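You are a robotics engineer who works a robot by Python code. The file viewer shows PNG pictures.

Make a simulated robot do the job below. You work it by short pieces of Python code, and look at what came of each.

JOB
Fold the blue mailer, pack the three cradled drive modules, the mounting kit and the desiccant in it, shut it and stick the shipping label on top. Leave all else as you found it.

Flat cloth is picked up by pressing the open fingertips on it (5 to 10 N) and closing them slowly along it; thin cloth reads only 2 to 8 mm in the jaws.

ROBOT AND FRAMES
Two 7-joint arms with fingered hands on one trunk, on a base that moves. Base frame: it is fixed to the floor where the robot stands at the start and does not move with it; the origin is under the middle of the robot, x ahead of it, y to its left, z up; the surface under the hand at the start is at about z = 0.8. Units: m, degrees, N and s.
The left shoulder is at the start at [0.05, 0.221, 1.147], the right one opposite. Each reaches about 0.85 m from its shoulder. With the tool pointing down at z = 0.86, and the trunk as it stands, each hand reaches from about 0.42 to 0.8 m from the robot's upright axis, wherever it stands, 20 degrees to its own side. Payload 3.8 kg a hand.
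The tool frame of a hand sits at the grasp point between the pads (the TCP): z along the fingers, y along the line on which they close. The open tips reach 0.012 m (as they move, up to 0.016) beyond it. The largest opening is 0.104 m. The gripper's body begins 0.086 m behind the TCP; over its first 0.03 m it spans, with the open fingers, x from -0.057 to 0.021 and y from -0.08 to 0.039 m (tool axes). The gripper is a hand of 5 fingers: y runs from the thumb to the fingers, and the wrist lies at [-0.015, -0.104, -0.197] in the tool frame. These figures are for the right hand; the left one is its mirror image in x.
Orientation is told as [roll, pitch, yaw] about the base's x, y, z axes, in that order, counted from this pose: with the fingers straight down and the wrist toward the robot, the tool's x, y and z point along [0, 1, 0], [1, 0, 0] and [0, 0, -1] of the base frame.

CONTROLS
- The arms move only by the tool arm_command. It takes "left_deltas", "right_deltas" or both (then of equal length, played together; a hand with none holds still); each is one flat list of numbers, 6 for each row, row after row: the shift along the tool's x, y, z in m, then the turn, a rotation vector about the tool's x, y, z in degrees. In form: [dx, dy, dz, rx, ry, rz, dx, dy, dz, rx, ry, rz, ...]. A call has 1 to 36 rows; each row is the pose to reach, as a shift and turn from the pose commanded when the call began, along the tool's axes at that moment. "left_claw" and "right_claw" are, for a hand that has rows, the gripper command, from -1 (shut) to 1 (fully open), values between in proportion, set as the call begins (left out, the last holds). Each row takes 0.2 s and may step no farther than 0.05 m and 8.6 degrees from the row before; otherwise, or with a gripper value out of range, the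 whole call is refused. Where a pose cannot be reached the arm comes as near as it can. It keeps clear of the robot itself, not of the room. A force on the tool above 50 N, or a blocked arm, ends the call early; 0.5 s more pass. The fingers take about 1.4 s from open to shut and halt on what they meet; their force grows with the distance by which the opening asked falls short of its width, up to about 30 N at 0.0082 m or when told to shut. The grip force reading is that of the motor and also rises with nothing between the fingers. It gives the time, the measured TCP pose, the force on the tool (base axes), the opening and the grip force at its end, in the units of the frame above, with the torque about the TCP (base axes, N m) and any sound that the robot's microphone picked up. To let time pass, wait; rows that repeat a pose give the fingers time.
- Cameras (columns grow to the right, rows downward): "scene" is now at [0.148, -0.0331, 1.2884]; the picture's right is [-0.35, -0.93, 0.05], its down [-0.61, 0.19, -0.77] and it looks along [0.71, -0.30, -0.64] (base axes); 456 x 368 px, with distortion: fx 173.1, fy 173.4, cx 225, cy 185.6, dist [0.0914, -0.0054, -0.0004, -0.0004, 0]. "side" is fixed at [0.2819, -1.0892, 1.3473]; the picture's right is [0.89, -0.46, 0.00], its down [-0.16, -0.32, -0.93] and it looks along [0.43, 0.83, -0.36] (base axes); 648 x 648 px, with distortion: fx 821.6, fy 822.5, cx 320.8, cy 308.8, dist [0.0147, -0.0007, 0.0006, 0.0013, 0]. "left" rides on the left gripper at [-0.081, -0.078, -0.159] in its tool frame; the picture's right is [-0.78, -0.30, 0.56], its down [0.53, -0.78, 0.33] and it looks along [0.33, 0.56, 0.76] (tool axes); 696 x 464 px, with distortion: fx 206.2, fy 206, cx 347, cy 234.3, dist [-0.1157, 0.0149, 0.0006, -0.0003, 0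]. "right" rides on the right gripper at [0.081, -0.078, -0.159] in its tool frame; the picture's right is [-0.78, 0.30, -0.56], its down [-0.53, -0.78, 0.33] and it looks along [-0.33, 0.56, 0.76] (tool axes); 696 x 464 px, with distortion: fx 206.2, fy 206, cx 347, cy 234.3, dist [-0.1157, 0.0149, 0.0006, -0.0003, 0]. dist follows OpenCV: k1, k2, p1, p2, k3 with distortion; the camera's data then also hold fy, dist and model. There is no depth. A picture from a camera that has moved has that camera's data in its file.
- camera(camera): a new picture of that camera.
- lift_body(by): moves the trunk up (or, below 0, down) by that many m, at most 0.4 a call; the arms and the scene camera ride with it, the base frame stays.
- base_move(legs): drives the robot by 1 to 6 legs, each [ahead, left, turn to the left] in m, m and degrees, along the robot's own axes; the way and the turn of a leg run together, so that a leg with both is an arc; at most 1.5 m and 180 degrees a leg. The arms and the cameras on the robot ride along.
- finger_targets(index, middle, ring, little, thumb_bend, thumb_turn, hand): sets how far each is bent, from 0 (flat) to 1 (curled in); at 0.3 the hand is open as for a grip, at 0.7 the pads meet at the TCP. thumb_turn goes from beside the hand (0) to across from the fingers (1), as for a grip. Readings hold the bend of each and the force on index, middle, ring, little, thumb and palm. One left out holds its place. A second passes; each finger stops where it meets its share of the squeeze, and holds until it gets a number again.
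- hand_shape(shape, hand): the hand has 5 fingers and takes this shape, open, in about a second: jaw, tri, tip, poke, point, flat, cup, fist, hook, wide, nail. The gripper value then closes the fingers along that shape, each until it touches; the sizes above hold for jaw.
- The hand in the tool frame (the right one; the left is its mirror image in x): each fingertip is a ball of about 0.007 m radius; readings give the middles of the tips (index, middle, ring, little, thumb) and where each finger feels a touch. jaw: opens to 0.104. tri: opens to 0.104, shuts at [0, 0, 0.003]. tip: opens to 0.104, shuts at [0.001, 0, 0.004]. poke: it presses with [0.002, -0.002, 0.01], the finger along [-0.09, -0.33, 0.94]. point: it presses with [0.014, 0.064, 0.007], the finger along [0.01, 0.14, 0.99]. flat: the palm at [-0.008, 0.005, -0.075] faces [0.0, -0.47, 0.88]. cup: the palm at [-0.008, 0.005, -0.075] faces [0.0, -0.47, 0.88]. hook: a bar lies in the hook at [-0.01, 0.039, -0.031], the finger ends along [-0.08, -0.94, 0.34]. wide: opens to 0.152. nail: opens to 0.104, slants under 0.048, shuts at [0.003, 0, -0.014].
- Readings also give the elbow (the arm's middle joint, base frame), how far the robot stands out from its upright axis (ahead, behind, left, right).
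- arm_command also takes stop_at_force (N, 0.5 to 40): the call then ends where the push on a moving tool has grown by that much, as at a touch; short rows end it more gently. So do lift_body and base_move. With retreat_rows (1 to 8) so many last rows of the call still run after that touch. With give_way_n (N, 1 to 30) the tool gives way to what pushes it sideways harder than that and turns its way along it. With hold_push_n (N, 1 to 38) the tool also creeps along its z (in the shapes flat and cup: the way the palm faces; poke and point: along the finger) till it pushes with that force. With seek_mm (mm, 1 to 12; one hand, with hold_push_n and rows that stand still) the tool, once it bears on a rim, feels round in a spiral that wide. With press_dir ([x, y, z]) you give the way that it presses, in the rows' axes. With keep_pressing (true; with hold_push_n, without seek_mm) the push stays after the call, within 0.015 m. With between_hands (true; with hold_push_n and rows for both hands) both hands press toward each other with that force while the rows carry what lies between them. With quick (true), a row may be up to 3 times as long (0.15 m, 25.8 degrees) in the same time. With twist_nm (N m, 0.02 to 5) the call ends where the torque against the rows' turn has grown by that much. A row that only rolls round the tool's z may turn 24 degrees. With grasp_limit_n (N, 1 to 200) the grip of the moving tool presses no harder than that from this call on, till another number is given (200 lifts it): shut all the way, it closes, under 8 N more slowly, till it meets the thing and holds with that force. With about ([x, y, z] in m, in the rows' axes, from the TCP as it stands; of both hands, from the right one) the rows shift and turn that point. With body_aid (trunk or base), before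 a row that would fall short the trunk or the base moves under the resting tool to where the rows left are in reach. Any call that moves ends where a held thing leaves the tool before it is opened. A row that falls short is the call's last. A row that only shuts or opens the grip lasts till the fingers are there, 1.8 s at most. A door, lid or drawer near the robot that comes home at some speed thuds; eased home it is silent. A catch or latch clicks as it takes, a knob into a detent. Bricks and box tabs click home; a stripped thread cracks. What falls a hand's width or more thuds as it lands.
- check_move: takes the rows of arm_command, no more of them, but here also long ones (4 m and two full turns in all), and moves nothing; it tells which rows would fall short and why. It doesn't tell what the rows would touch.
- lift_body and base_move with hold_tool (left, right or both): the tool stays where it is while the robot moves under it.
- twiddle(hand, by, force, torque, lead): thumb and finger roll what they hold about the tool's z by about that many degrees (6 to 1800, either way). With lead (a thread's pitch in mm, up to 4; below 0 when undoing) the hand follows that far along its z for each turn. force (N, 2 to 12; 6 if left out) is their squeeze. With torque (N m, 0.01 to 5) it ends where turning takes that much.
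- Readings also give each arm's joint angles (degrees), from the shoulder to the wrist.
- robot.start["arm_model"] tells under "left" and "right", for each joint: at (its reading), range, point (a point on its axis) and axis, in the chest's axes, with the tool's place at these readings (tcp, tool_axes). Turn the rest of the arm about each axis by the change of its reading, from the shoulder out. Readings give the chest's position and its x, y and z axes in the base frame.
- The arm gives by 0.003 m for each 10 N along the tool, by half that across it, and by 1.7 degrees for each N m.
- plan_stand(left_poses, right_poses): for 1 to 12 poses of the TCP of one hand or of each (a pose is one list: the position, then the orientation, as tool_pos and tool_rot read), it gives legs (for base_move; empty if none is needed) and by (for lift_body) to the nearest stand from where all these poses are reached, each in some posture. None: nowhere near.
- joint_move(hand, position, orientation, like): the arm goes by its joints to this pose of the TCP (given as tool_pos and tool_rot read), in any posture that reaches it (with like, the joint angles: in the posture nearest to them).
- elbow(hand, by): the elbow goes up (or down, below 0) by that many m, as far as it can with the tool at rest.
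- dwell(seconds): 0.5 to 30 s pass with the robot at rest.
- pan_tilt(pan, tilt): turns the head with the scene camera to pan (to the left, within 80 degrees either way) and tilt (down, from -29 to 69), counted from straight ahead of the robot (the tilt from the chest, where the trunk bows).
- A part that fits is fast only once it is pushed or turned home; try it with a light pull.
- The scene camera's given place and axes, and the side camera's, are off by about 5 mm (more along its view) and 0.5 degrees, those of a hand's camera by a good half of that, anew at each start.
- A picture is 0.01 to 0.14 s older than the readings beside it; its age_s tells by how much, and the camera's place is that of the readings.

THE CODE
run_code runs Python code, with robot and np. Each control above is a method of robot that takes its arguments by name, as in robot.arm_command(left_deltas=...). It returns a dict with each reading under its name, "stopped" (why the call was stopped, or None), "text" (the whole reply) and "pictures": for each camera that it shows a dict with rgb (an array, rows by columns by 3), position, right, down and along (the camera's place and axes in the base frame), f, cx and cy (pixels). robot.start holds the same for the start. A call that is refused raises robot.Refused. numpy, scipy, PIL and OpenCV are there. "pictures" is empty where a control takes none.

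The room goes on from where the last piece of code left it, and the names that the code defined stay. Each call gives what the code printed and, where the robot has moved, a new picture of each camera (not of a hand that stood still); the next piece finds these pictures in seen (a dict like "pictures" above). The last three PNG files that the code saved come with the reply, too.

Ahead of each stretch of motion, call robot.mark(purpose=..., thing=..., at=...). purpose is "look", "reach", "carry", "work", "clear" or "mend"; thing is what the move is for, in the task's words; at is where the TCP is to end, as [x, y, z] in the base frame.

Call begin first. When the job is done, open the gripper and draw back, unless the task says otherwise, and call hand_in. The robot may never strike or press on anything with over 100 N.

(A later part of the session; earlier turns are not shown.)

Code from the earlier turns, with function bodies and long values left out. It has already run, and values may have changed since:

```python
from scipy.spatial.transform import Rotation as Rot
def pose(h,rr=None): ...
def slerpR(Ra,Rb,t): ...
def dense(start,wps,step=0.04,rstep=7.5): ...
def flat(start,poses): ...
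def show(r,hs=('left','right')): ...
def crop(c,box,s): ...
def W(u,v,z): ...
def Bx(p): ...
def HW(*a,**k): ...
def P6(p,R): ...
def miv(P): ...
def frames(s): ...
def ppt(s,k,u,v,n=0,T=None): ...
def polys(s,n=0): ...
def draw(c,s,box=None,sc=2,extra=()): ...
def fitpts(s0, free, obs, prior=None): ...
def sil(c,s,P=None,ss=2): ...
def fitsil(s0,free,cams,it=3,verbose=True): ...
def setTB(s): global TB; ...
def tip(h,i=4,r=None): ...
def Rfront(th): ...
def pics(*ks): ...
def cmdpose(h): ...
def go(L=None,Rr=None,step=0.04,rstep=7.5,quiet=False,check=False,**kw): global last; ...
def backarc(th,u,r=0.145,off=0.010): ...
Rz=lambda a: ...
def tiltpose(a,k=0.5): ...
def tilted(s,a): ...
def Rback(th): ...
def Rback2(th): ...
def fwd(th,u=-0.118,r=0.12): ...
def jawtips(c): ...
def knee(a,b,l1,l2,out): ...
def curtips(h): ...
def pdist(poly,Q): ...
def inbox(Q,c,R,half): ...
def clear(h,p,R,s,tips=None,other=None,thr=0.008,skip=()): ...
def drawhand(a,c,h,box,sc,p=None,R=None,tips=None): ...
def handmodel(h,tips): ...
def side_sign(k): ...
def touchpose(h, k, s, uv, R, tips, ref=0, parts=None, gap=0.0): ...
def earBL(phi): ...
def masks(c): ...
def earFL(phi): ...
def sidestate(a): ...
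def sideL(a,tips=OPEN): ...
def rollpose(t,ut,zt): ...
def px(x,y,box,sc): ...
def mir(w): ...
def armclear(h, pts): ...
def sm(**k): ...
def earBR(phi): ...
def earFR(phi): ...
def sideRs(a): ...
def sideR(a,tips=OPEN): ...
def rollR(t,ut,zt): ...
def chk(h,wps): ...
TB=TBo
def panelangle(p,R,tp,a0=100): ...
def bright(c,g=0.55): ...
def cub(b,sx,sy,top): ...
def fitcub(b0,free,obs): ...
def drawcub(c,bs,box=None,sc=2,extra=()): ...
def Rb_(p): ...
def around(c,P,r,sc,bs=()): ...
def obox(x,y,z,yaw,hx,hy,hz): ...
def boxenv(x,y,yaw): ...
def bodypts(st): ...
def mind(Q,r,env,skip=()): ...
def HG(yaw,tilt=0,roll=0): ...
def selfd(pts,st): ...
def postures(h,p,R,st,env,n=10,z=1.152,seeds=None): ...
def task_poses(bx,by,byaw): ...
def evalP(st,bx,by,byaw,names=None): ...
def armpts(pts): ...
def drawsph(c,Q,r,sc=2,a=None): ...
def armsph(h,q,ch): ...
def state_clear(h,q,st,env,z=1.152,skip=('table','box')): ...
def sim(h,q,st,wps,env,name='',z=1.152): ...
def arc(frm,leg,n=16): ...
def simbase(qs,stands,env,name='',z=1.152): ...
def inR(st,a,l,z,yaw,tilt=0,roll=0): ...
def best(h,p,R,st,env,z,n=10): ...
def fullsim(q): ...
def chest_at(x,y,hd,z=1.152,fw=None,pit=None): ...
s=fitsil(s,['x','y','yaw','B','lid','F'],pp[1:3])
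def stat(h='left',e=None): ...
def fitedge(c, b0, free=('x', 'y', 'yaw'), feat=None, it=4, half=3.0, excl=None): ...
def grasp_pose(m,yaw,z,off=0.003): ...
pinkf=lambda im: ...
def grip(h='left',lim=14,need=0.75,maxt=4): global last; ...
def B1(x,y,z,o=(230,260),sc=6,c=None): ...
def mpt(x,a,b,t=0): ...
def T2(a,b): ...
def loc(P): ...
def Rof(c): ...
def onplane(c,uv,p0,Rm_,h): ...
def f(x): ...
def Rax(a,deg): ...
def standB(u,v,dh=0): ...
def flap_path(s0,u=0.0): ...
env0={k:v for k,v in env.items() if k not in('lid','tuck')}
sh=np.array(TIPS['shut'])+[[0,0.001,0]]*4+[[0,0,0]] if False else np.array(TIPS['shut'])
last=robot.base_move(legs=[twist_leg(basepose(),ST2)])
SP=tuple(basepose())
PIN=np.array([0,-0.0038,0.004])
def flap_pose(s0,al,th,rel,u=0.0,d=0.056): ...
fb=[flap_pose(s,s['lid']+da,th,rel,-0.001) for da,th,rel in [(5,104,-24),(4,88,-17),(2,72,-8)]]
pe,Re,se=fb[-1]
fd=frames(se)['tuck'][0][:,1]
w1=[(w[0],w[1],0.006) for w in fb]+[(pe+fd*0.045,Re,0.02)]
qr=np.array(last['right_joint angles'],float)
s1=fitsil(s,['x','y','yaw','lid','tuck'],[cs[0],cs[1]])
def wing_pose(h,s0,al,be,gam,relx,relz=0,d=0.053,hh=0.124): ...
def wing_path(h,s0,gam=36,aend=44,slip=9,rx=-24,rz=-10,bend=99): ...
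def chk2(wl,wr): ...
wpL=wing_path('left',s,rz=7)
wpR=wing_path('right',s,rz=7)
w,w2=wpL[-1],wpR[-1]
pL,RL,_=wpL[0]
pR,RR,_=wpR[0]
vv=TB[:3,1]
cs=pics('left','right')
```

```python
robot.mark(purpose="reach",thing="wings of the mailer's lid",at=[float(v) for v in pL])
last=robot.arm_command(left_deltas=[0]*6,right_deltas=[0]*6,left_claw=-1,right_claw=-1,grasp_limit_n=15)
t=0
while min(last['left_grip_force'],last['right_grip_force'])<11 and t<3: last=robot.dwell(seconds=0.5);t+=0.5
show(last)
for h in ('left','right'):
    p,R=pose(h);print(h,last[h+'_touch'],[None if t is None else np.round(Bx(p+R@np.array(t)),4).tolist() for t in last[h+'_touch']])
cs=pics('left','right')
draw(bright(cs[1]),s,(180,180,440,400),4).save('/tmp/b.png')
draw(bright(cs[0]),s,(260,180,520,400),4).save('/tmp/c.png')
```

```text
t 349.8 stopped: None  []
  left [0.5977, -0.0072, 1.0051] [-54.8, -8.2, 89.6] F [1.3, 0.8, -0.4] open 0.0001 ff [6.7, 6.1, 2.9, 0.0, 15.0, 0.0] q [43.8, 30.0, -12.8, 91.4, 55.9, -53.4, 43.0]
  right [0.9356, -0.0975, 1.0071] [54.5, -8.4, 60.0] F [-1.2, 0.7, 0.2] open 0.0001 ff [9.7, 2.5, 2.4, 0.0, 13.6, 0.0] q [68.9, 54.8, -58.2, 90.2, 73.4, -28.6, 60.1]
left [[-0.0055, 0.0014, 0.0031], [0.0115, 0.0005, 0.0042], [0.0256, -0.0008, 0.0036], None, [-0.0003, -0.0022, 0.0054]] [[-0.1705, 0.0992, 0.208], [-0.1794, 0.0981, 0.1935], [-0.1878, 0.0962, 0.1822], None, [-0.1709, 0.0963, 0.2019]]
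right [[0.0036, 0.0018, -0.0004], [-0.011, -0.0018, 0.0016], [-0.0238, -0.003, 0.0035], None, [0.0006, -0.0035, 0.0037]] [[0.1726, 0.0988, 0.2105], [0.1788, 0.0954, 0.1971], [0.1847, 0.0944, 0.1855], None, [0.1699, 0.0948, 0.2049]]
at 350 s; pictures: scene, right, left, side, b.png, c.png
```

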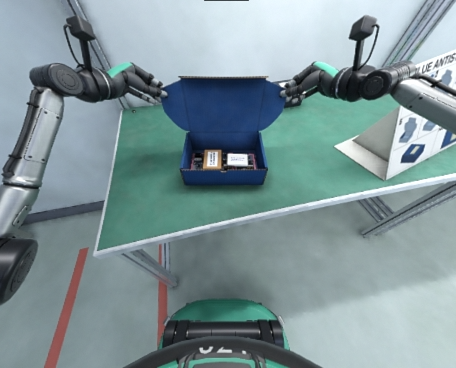

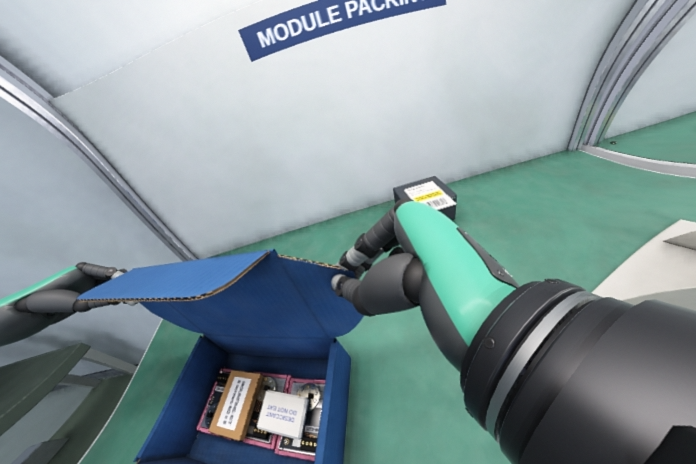

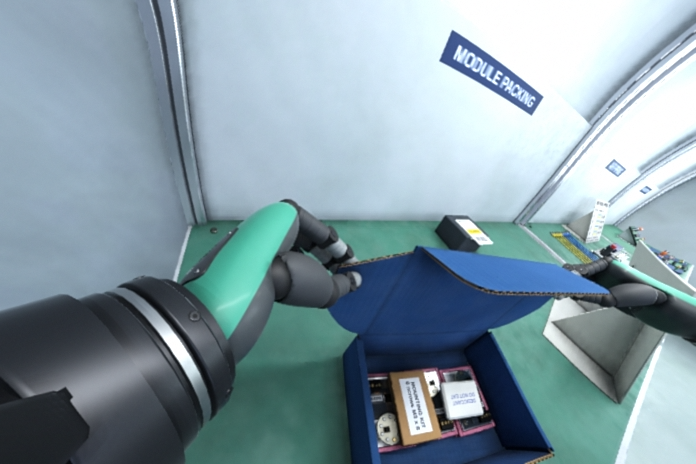

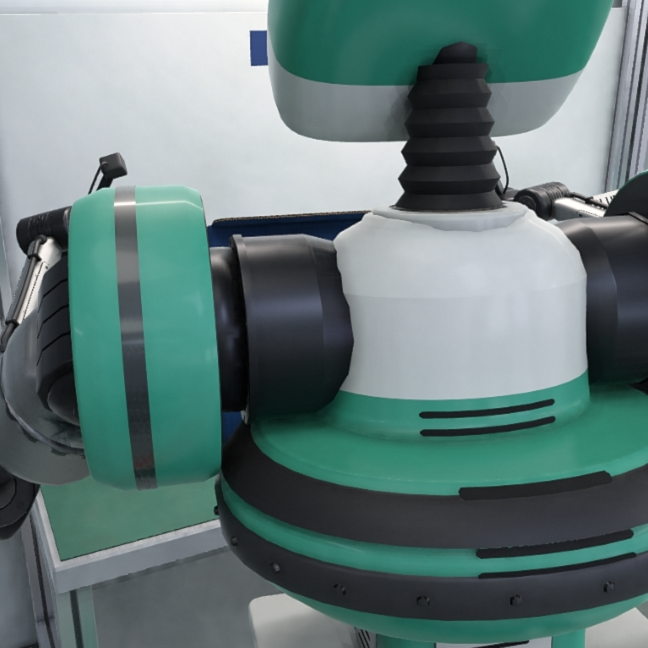

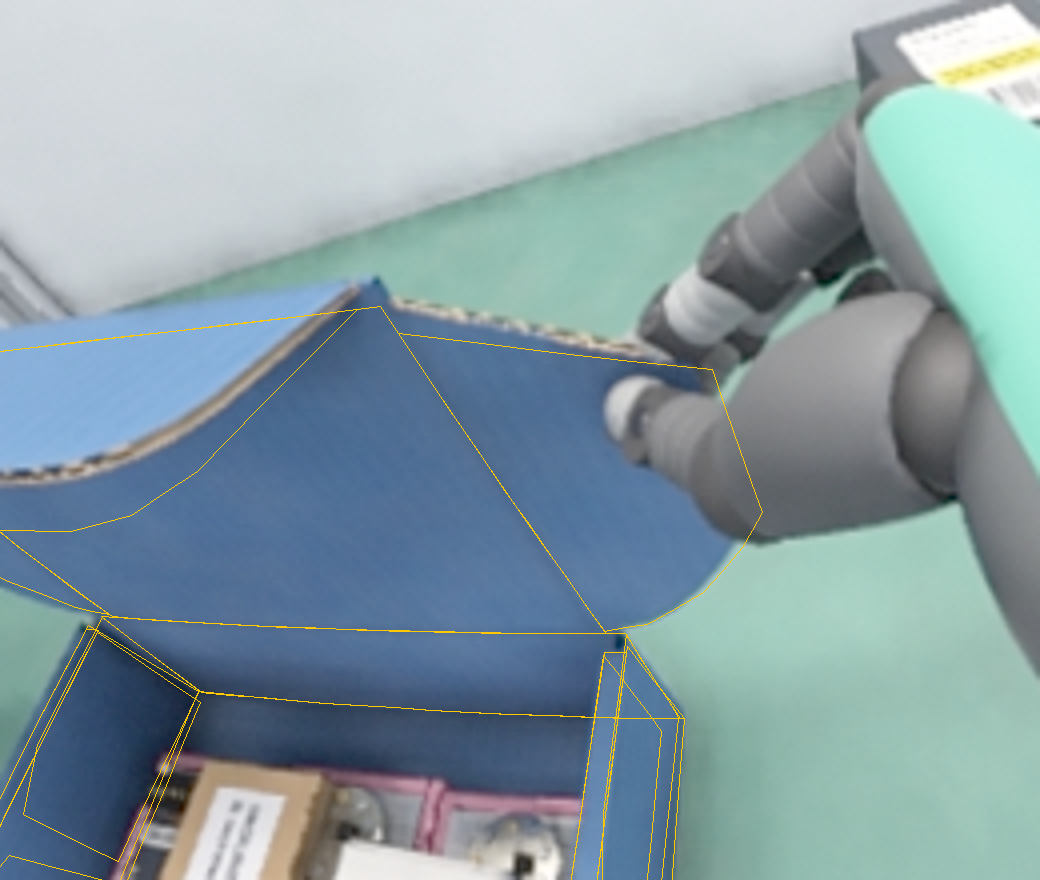

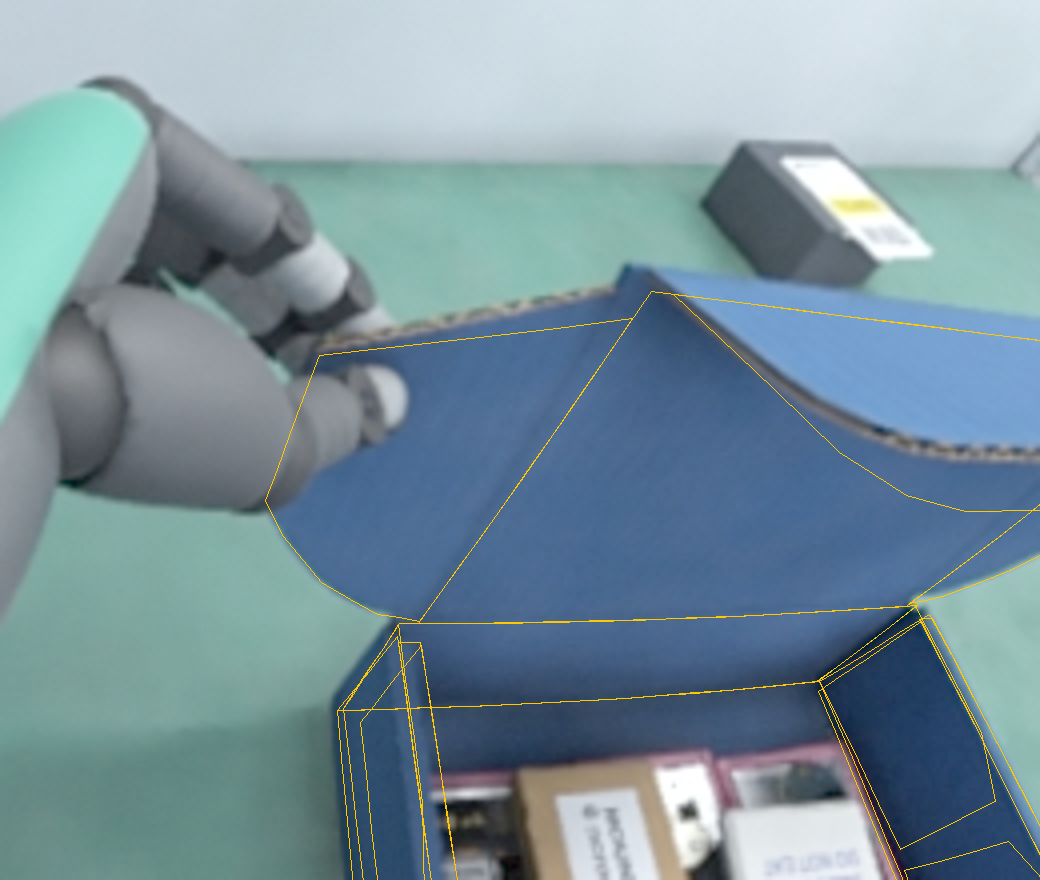

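```python
PIN=np.array([0,0.0005,0.0035])
wpL=wing_path('left',s,rz=7,bend=98);wpR=wing_path('right',s,rz=7,bend=98)
wpR=[(w[0]+[0,0,0.002],w[1],w[2]) for w in wpR]
robot.mark(purpose="work",thing="wings of the mailer's lid",at=[float(v) for v in wpL[7][0]])
go(L=[w[:2] for w in wpL[1:8]],Rr=[w[:2] for w in wpR[1:8]],step=0.011,rstep=5.5);stat('left',env0);stat('right',env0)
for h in ('left','right'):
    p,R=pose(h);print(h,np.round(Bx(p),4),last[h+'_touch'],[None if t is None else np.round(Bx(p+R@np.array(t)),4).tolist() for t in last[h+'_touch']])
cs=pics('left','right','scene')
s1=wpL[7][2]
draw(bright(cs[1]),s1,(100,130,480,464),2.8).save('/tmp/b.png')
draw(bright(cs[0]),s1,(220,130,600,464),2.8).save('/tmp/c.png')
draw(bright(cs[2]),s1,(160,50,290,200),7).save('/tmp/a.png')
```

```text
t 353.2 stopped: None  []
  left [0.6395, -0.0951, 0.9999] [-61.8, 6.2, 149.2] F [-4.7, 2.2, 0.6] open 0.0001 ff [8.3, 9.9, 4.0, 0.0, 17.2, 0.0] q [37.6, 11.6, -34.5, 114.7, -26.2, -93.9, 125.1]
  right [0.8585, -0.1544, 1.0005] [61.7, 6.9, 0.8] F [1.8, -1.9, -0.2] open 0.0001 ff [13.1, 2.9, 3.1, 0.0, 15.0, 0.0] q [57.4, 30.9, -55.2, 114.9, -3.6, -99.3, 147.7]
  elbow [0.3915, -0.4287, 0.9024] arm 0.071 table elb hand 0.277 legL palm chest z 1.1472
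  elbow [0.9958, -0.5472, 0.9832] arm 0.147 box wr hand 0.278 card indexP chest z 1.1472
left [-0.1126  0.0227  0.1999] [[-0.006, 0.002, 0.0048], [0.0076, 0.0013, 0.0102], [0.0283, -0.0023, 0.0063], None, [-0.0012, -0.005, -0.002]] [[-0.1129, 0.0302, 0.2027], [-0.1112, 0.0279, 0.1883], [-0.1096, 0.0138, 0.1724], None, [-0.1084, 0.0203, 0.2024]]
right [0.1143 0.0221 0.2005] [[0.003, -0.0006, 0.0052], [-0.0093, -0.001, 0.0067], [-0.0282, -0.0036, 0.0047], None, [-0.0009, -0.0057, -0.0003]] [[0.1121, 0.0277, 0.2007], [0.1116, 0.0229, 0.1893], [0.1102, 0.0114, 0.1741], None, [0.1089, 0.0199, 0.2005]]
at 353 s; pictures: scene, right, left, side, b.png, c.png, a.png
```

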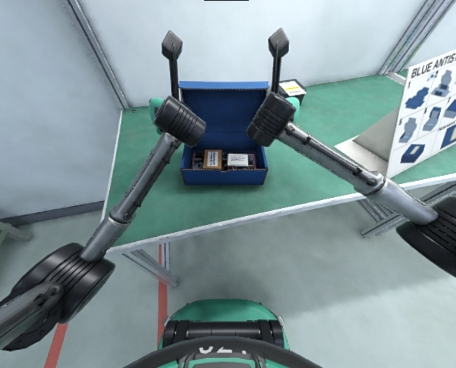

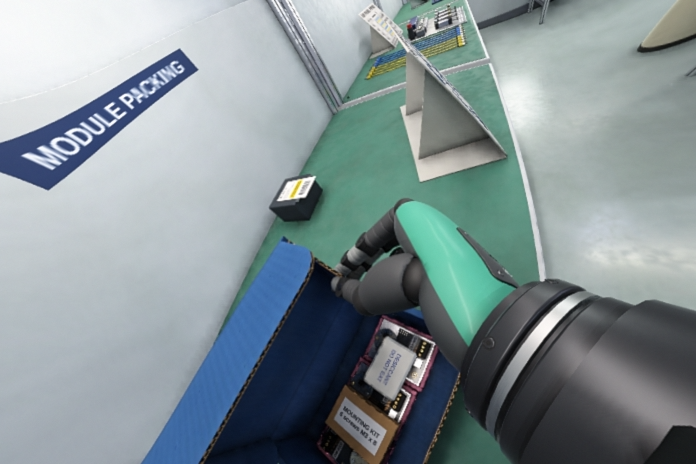

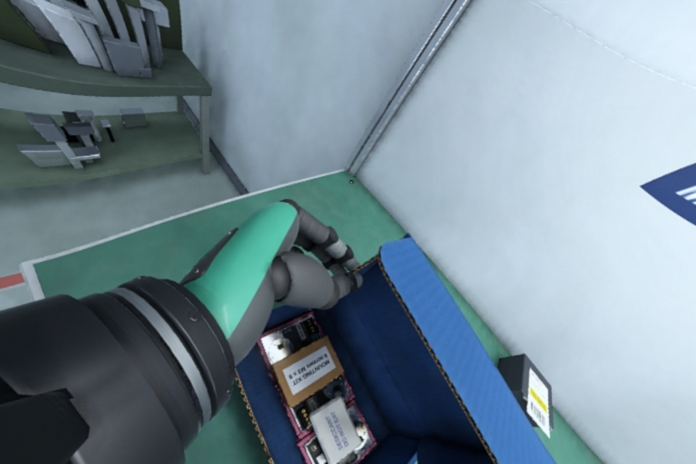

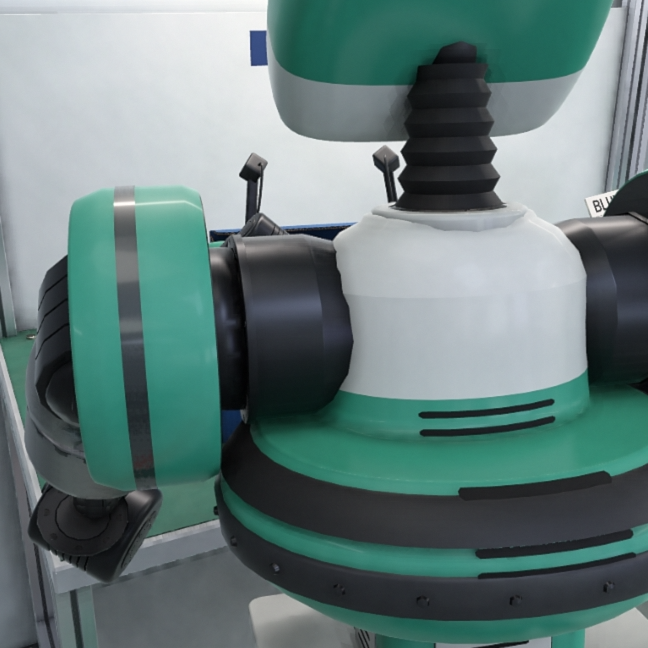

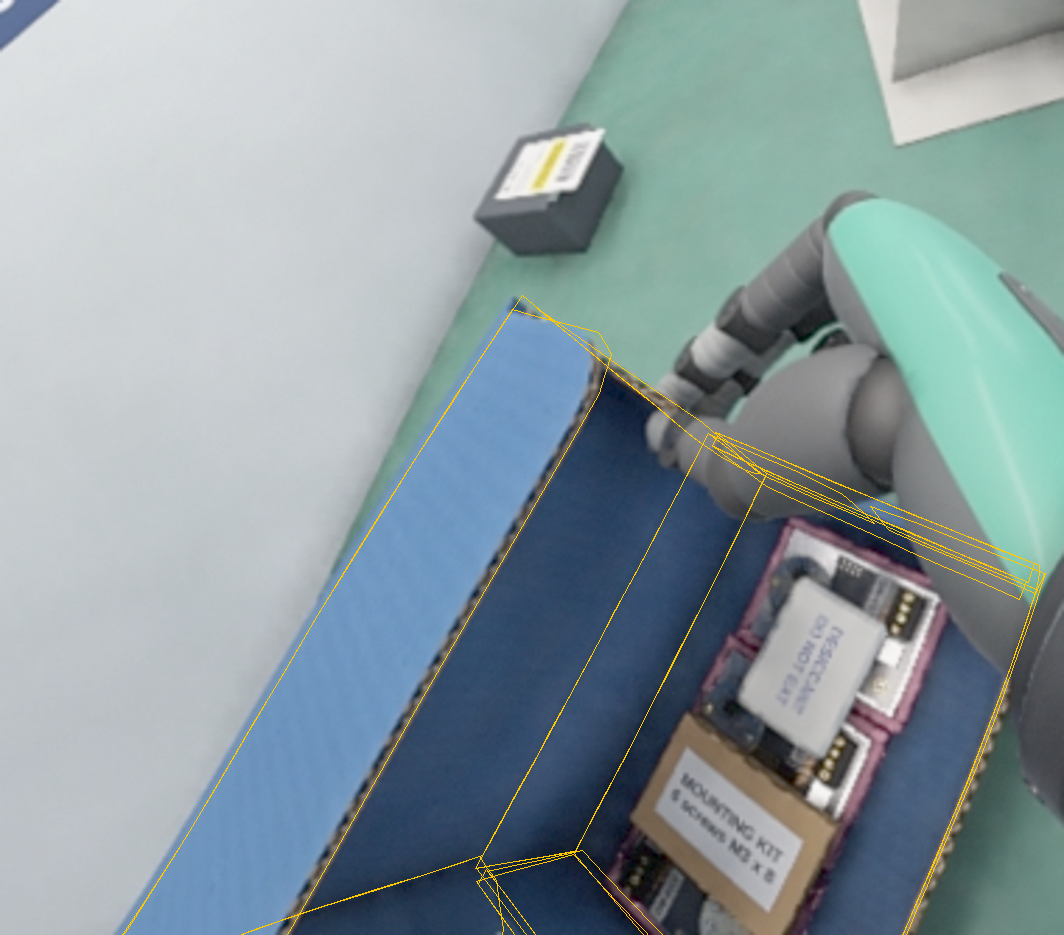

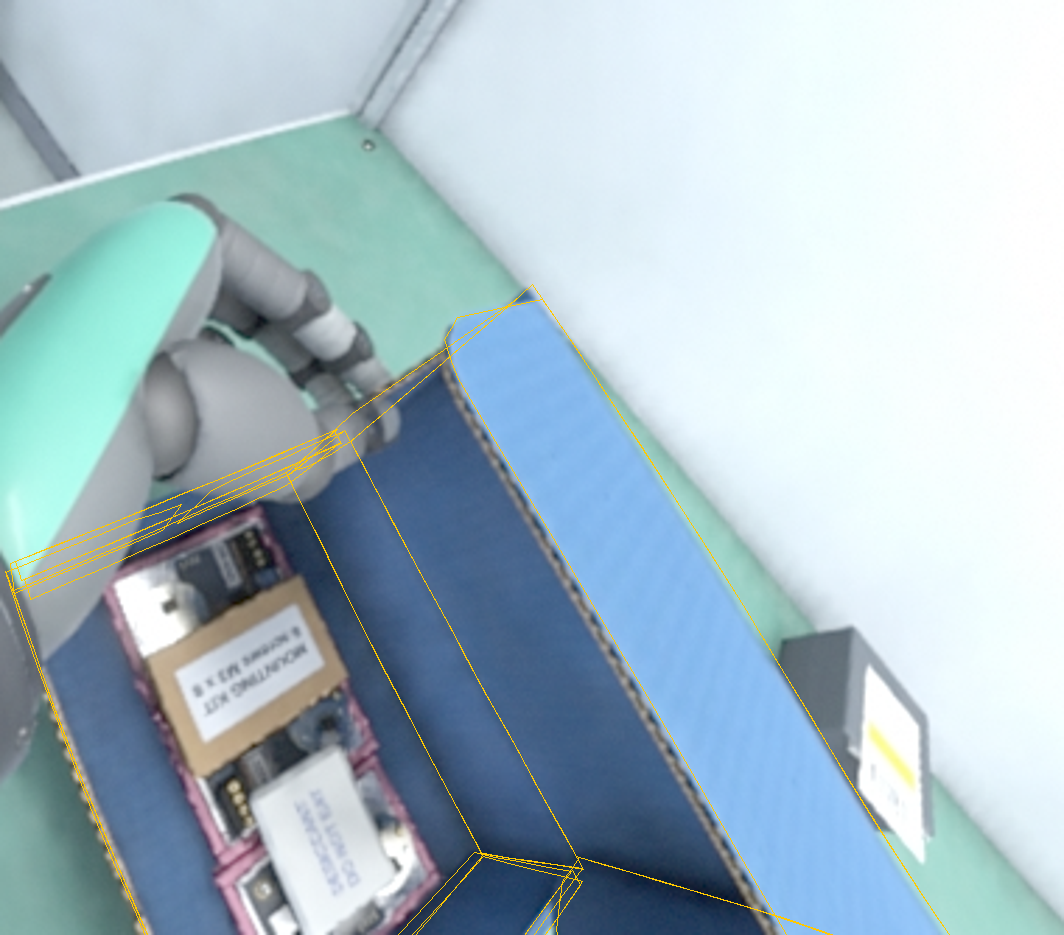

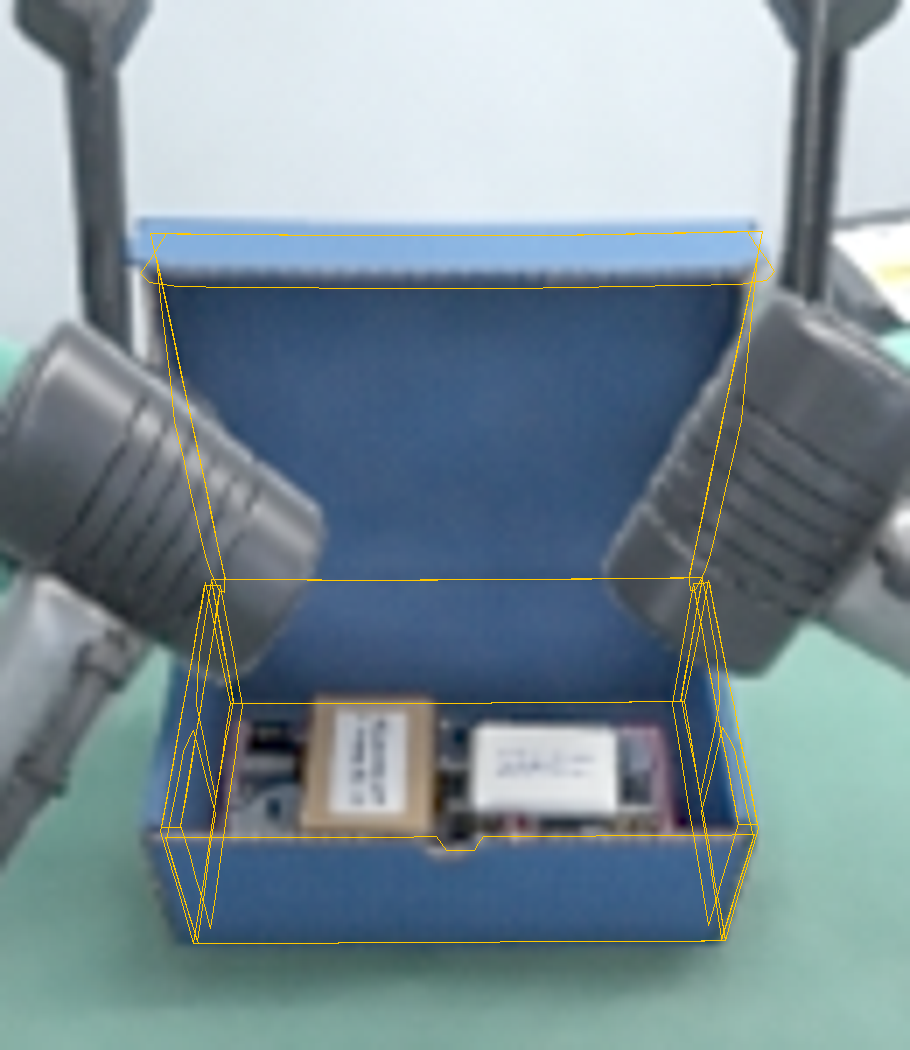

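```python
robot.mark(purpose="work",thing="lid of the mailer",at=[float(v) for v in wpL[-1][0]])
go(L=[w[:2] for w in wpL[8:]],Rr=[w[:2] for w in wpR[8:]],step=0.009,rstep=4,stop_at_force=7);stat('left',env0);stat('right',env0)
for h in ('left','right'):
    p,R=pose(h);print(h,np.round(Bx(p),4),last[h+'_touch'],[None if t is None else np.round(Bx(p+R@np.array(t)),4).tolist() for t in last[h+'_touch']])
cs=pics('left','right','scene')
s1=wpL[-1][2]
draw(bright(cs[1]),s1,(100,130,480,464),2.8).save('/tmp/b.png')
draw(bright(cs[0]),s1,(220,130,600,464),2.8).save('/tmp/c.png')
draw(bright(cs[2]),s1,(160,70,290,200),7).save('/tmp/a.png')
```

```text
t 356.9 stopped: None  []
  left [0.6257, -0.151, 0.9426] [-87.6, -0.1, 146.9] F [-5.2, 0.9, 3.7] open 0.0001 ff [10.9, 9.1, 1.7, 0.1, 17.0, 0.0] q [17.7, 23.8, -45.1, 117.3, -58.8, -72.7, 161.7]
  right [0.8429, -0.208, 0.9415] [87.5, -0.2, 3.2] F [5.2, -2.6, 0.0] open 0.0001 ff [19.8, 2.1, 0.0, 0.1, 15.9, 0.0] q [29.3, 33.0, -56.9, 117.5, -50.9, -81.2, 168.9]
  elbow [0.3077, -0.5086, 0.8756] arm 0.07 table wr hand 0.193 legL palm chest z 1.1478
  elbow [0.9783, -0.6464, 0.9081] arm 0.078 table wr hand 0.307 card indexP chest z 1.1478
left [-0.1115 -0.0348  0.1426] [[-0.0061, 0.0023, 0.0047], [0.0084, 0.0031, 0.0106], [0.0253, -0.0009, 0.0073], None, [0.0, -0.0054, -0.003]] [[-0.1121, -0.0294, 0.1485], [-0.1113, -0.0241, 0.1338], [-0.1087, -0.0292, 0.117], None, [-0.1073, -0.0394, 0.1427]]
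right [ 0.1131 -0.0337  0.1415] [[0.0078, 0.0022, 0.0063], [-0.0101, -0.0002, 0.0056], None, None, [0.0004, -0.0058, -0.0028]] [[0.1131, -0.0267, 0.149], [0.1113, -0.0288, 0.1312], None, None, [0.1084, -0.0381, 0.142]]
at 357 s; pictures: scene, right, left, side, b.png, c.png, a.png
```

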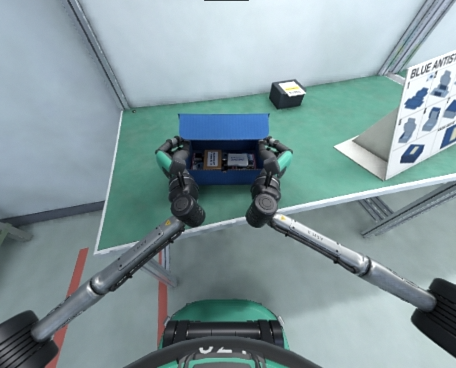

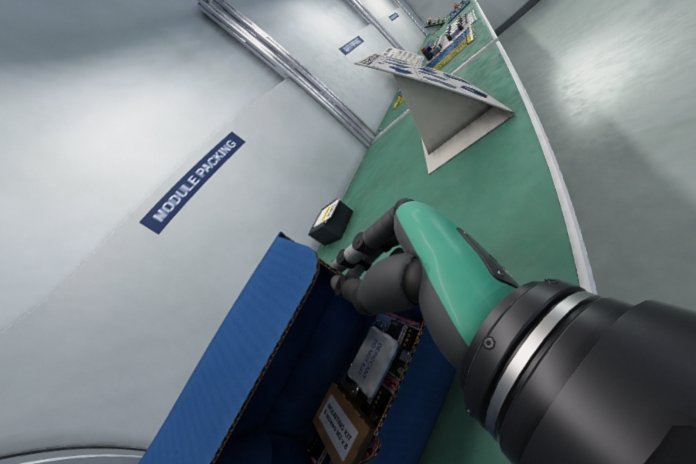

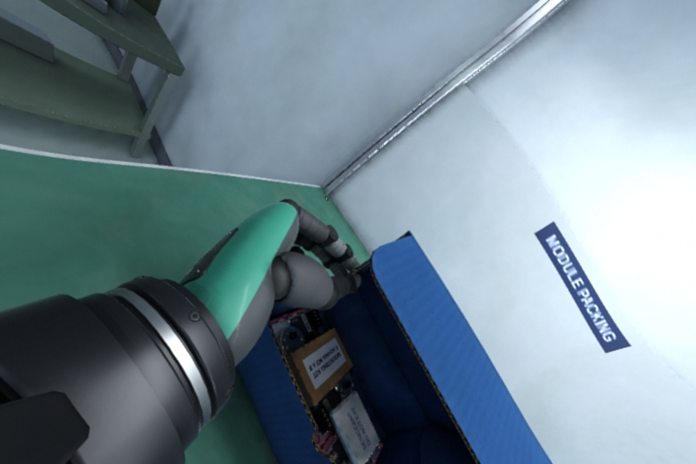

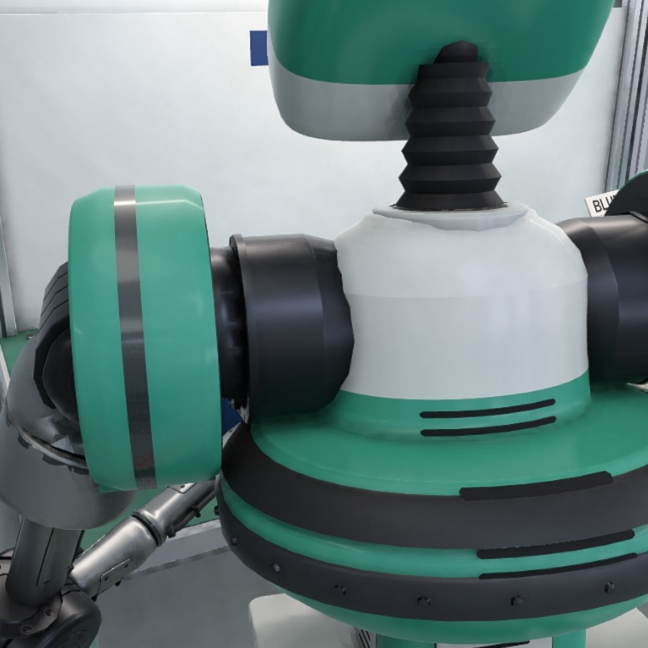

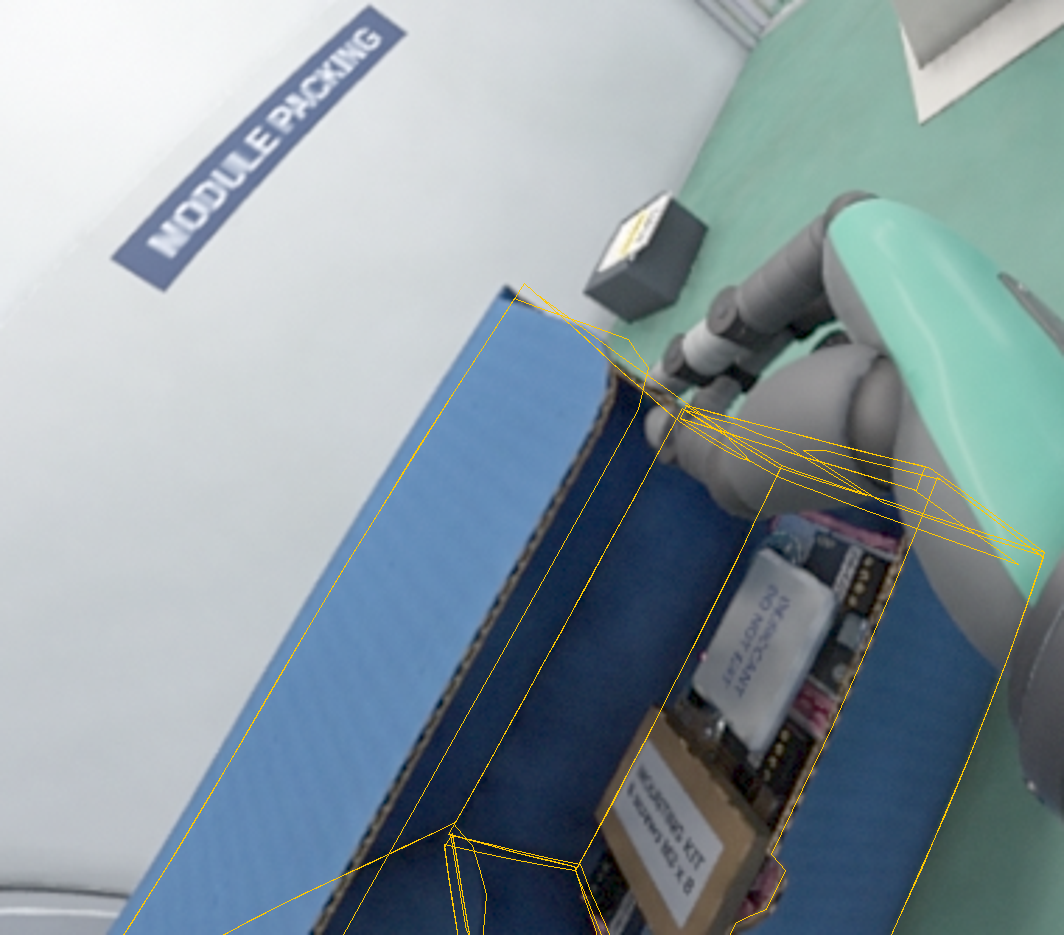

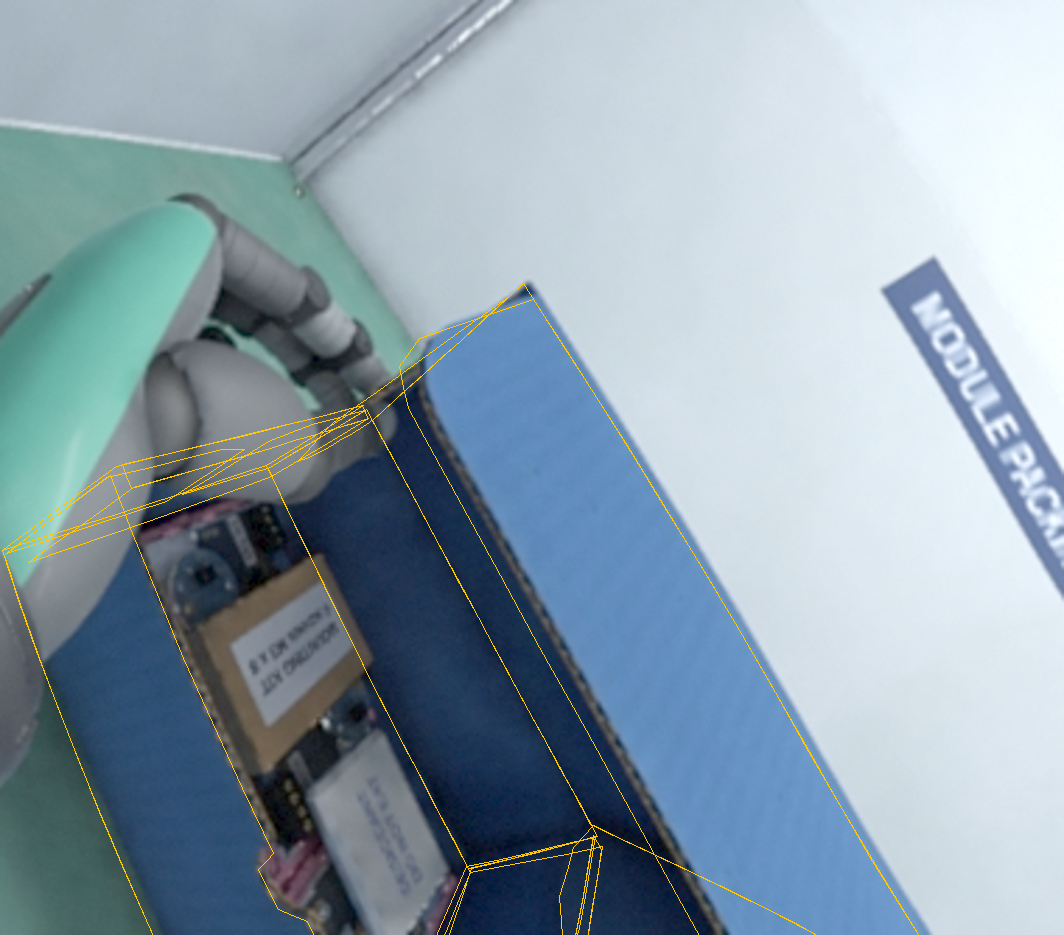

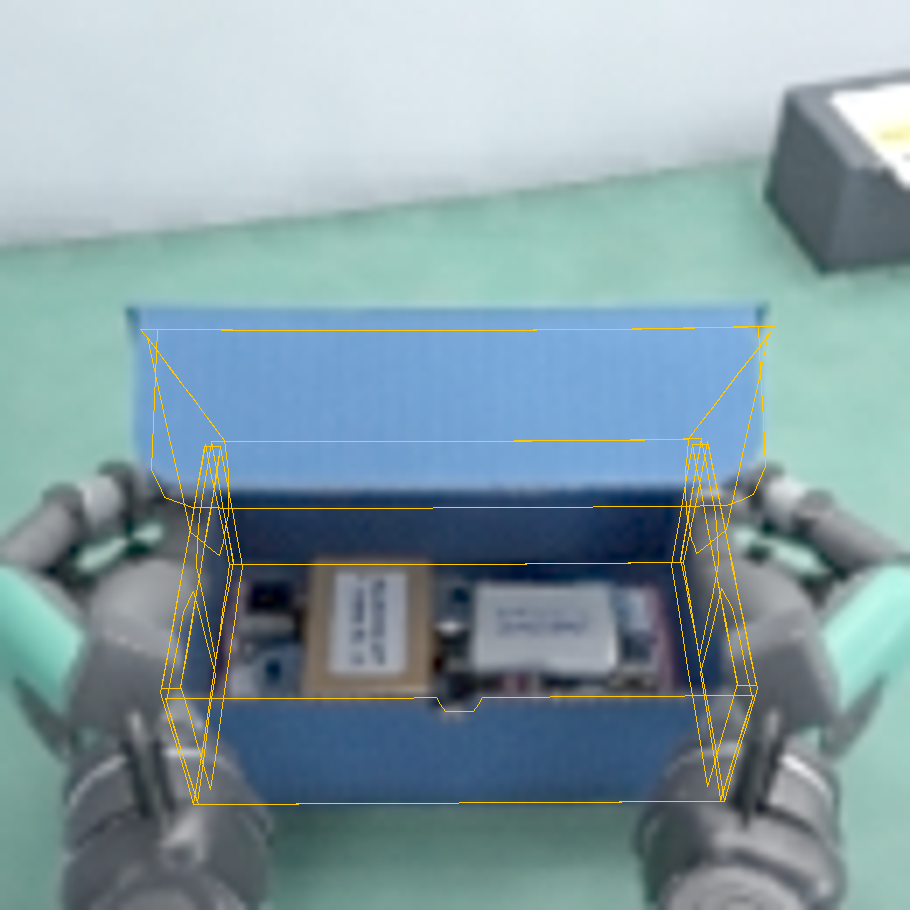

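```python
s1=fitsil(dict(wpL[-1][2],lid=41),['x','y','yaw','lid','tuck'],[cs[0],cs[1]])
draw(bright(cs[1],0.4),s1,(130,200,470,464),3).save('/tmp/b.png')
draw(bright(cs[0],0.4),s1,(230,200,570,464),3).save('/tmp/c.png')
crop(bright(cs[2],0.45),(150,100,300,200),7).save('/tmp/a.png')
print([k for k in last.keys() if 'left' in k]);print(last['left_finger bends'] if 'left_finger bends' in last else '')
```

```text
{'x': 0.7416, 'y': -0.1436, 'yaw': -15.4, 'lid': 42.1, 'tuck': 72.5} 6.28
['left_tool_pos', 'left_tool_rot', 'left_contact_force', 'left_ft_torque', 'left_opening', 'left_grip_force', 'left_shape', 'left_bend', 'left_finger forces', 'left_fingertips', 'left_touch', 'left_joint angles', 'left_elbow', "left joints allow a turn about the tool's z of", 'trunk travel left (down, up)']
at 357 s; pictures: b.png, c.png, a.png
```

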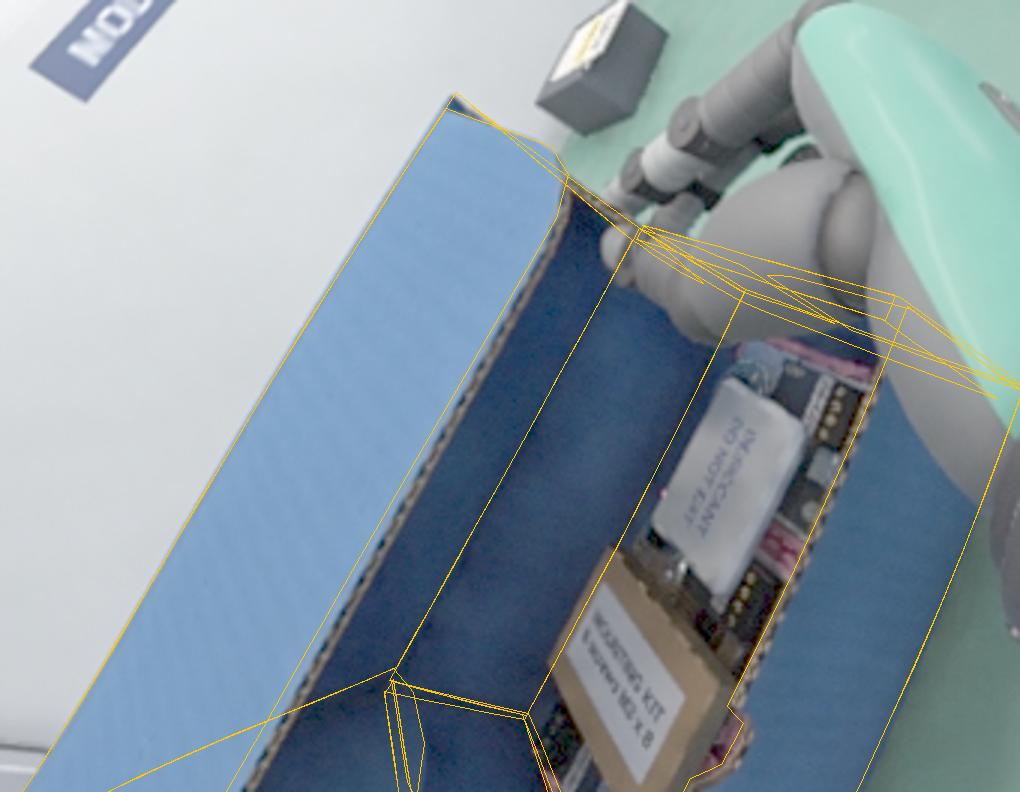

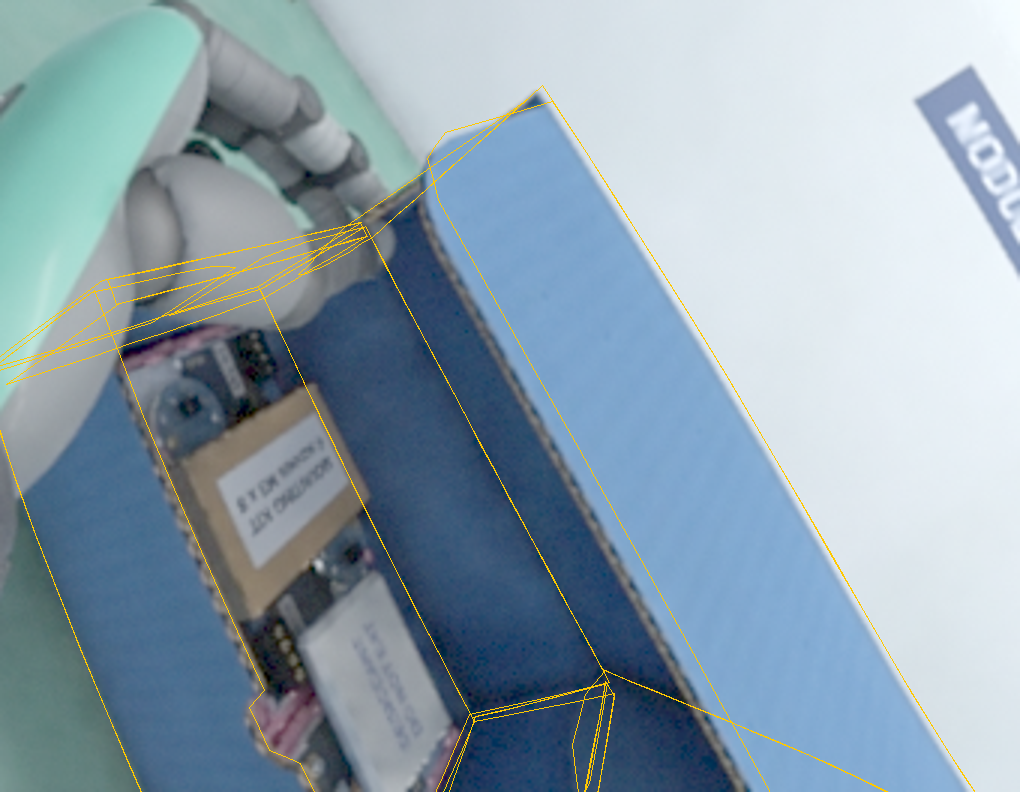

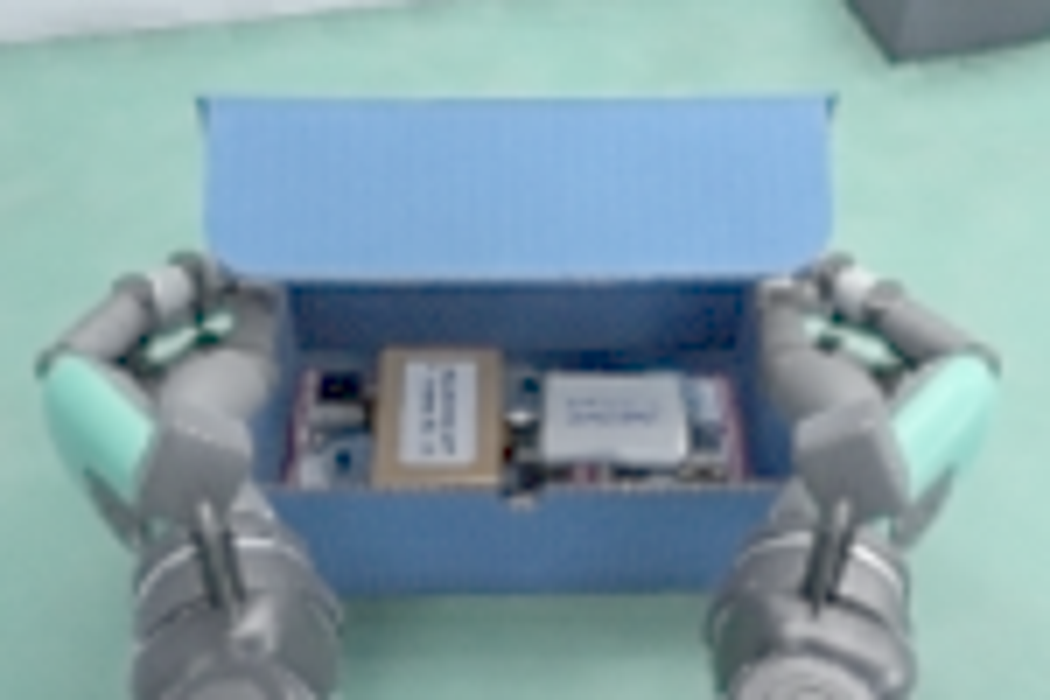

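```python
s.update(lid=43,wL=92,wR=92,tuck=74)
FC=np.array([0,0.0685,-0.002])
def strad(s0,al,rho,sf=0.08,gap=0.0,u=0.0):
    s_=dict(s0,lid=al);pt=ppt(s_,'lid',u,0.161+sf,-0.0085-gap)
    R=HW(0,rho-(90-(al-(90-s0['B']))));return pt-R@FC,R,s_
tw=np.array([[0.0062,0.068,-0.002],[-0.0111,0.069,-0.002],[-0.0282,0.0695,-0.006],[-0.0426,0.065,-0.024],[0,-0.0685,-0.0035]])
uu=TB[:3,0];vv=TB[:3,1]
pl,Rl=cmdpose('left');pr,Rr_=cmdpose('right')
pl1=pl-uu*0.007;pr1=pr+uu*0.007
p0,R0_,_=strad(s,43,35)
wl1=[(pl1-Rl[:,2]*0.04-uu*0.004,Rl,0.014),(pl1-Rl[:,2]*0.075-uu*0.035+[0,0,0.02],Rl,0.025)]
wl2=[(W(-0.17,-0.11,0.24),slerpR(Rl,R0_,0.4)),(W(-0.07,-0.06,0.285),slerpR(Rl,R0_,0.8)),(W(0,-0.02,0.265),R0_),(p0+[0,0,0.04]+vv*0.012,R0_,0.03),(strad(s,43,35,gap=0.008)[0],R0_,0.016)]
oth=(pr1,Rr_,curtips('right'))
t40=jawtips(-0.25)
for p_,R_ in dense((pl1,Rl),wl1,0.01,4): print('out',np.round(Bx(p_),3),clear('left',p_,R_,s,tips=t40,other=oth,thr=0.008,skip=('eFL','eBL','iL')))
for p_,R_ in dense(wl1[-1][:2],wl2,0.02,6):
    o=clear('left',p_,R_,s,tips=tw,other=oth,thr=0.015)
    if o: print(np.round(Bx(p_),3),o)
ql=np.array(last['left_joint angles'],float)
q=sim('left',ql,SP,wl1+wl2,env0,'to lid')
cl=[strad(s,al,rho) for al,rho in [(43,35),(53,34),(63,33),(73,33),(83,25),(94,15)]]
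q=sim('left',q,SP,[w[:2] for w in cl],env0,'close')
for w in cl: print(w[2]['lid'],np.round(Bx(w[0]),3),'thumb',np.round(Bx(w[0]+w[1]@tw[4]),3),clear('left',w[0],w[1],w[2],tips=tw,other=(W(0.4,-0.1,0.3),HW(0),sh),thr=0.02))
print(chk('left',wl1+wl2+cl)[:300])
```

```text
out [-0.123 -0.047  0.143] []
out [-0.129 -0.06   0.143] []
out [-0.134 -0.072  0.144] []
out [-0.148 -0.084  0.151] []
out [-0.162 -0.095  0.158] []
out [-0.176 -0.106  0.165] []
[-0.    -0.013  0.179] [('tuck', 'thumb', 11)]
[-0.    -0.015  0.168] [('lid', 'index', 8), ('tuck', 'thumb', 1)]
to lid [82, 14, -62, 80, 51, -99, 55] elb [ 0.42 -0.31  1.08] err 0.087 dq 8 jm 2 (0.075, 'table', 'wr') (0.139, 'legL', 'palm')
close [67, 27, -79, 112, 11, -86, 79] elb [ 0.35 -0.34  1.01] err 0.0 dq 5 jm 16 (0.094, 'box', 'wr') (0.3, 'legL', 'palm')
43 [-0.    -0.021  0.163] thumb [-0.    -0.086  0.185] [('lid', 'index', 0), ('tuck', 'thumb', -1)]
53 [ 0.    -0.034  0.144] thumb [ 0.    -0.101  0.155] [('lid', 'index', 0), ('tuck', 'thumb', 0)]
63 [-0.    -0.043  0.122] thumb [-0.    -0.112  0.124] [('lid', 'index', 0), ('tuck', 'thumb', 2)]
73 [-0.    -0.049  0.099] thumb [-0.    -0.117  0.088] [('lid', 'index', 0), ('tuck', 'thumb', 2)]
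83 [-0.    -0.054  0.083] thumb [-0.    -0.121  0.07 ] [('lid', 'index', 0), ('tuck', 'thumb', 16)]
94 [-0.    -0.056  0.067] thumb [-0.    -0.123  0.053] [('lid', 'index', 0)]
left hand would fall short: row 3, 4, 5 (row 3: joint 4 at its end (1 is at the shoulder); short by 0.055 m and 34.0 degrees; another posture of the arm reaches the last pose; with body_aid the robot looks for a place from which the rows are in reach)
left fingertips at the last pose, as now bent (b
at 357 s; pictures: scene, side
```

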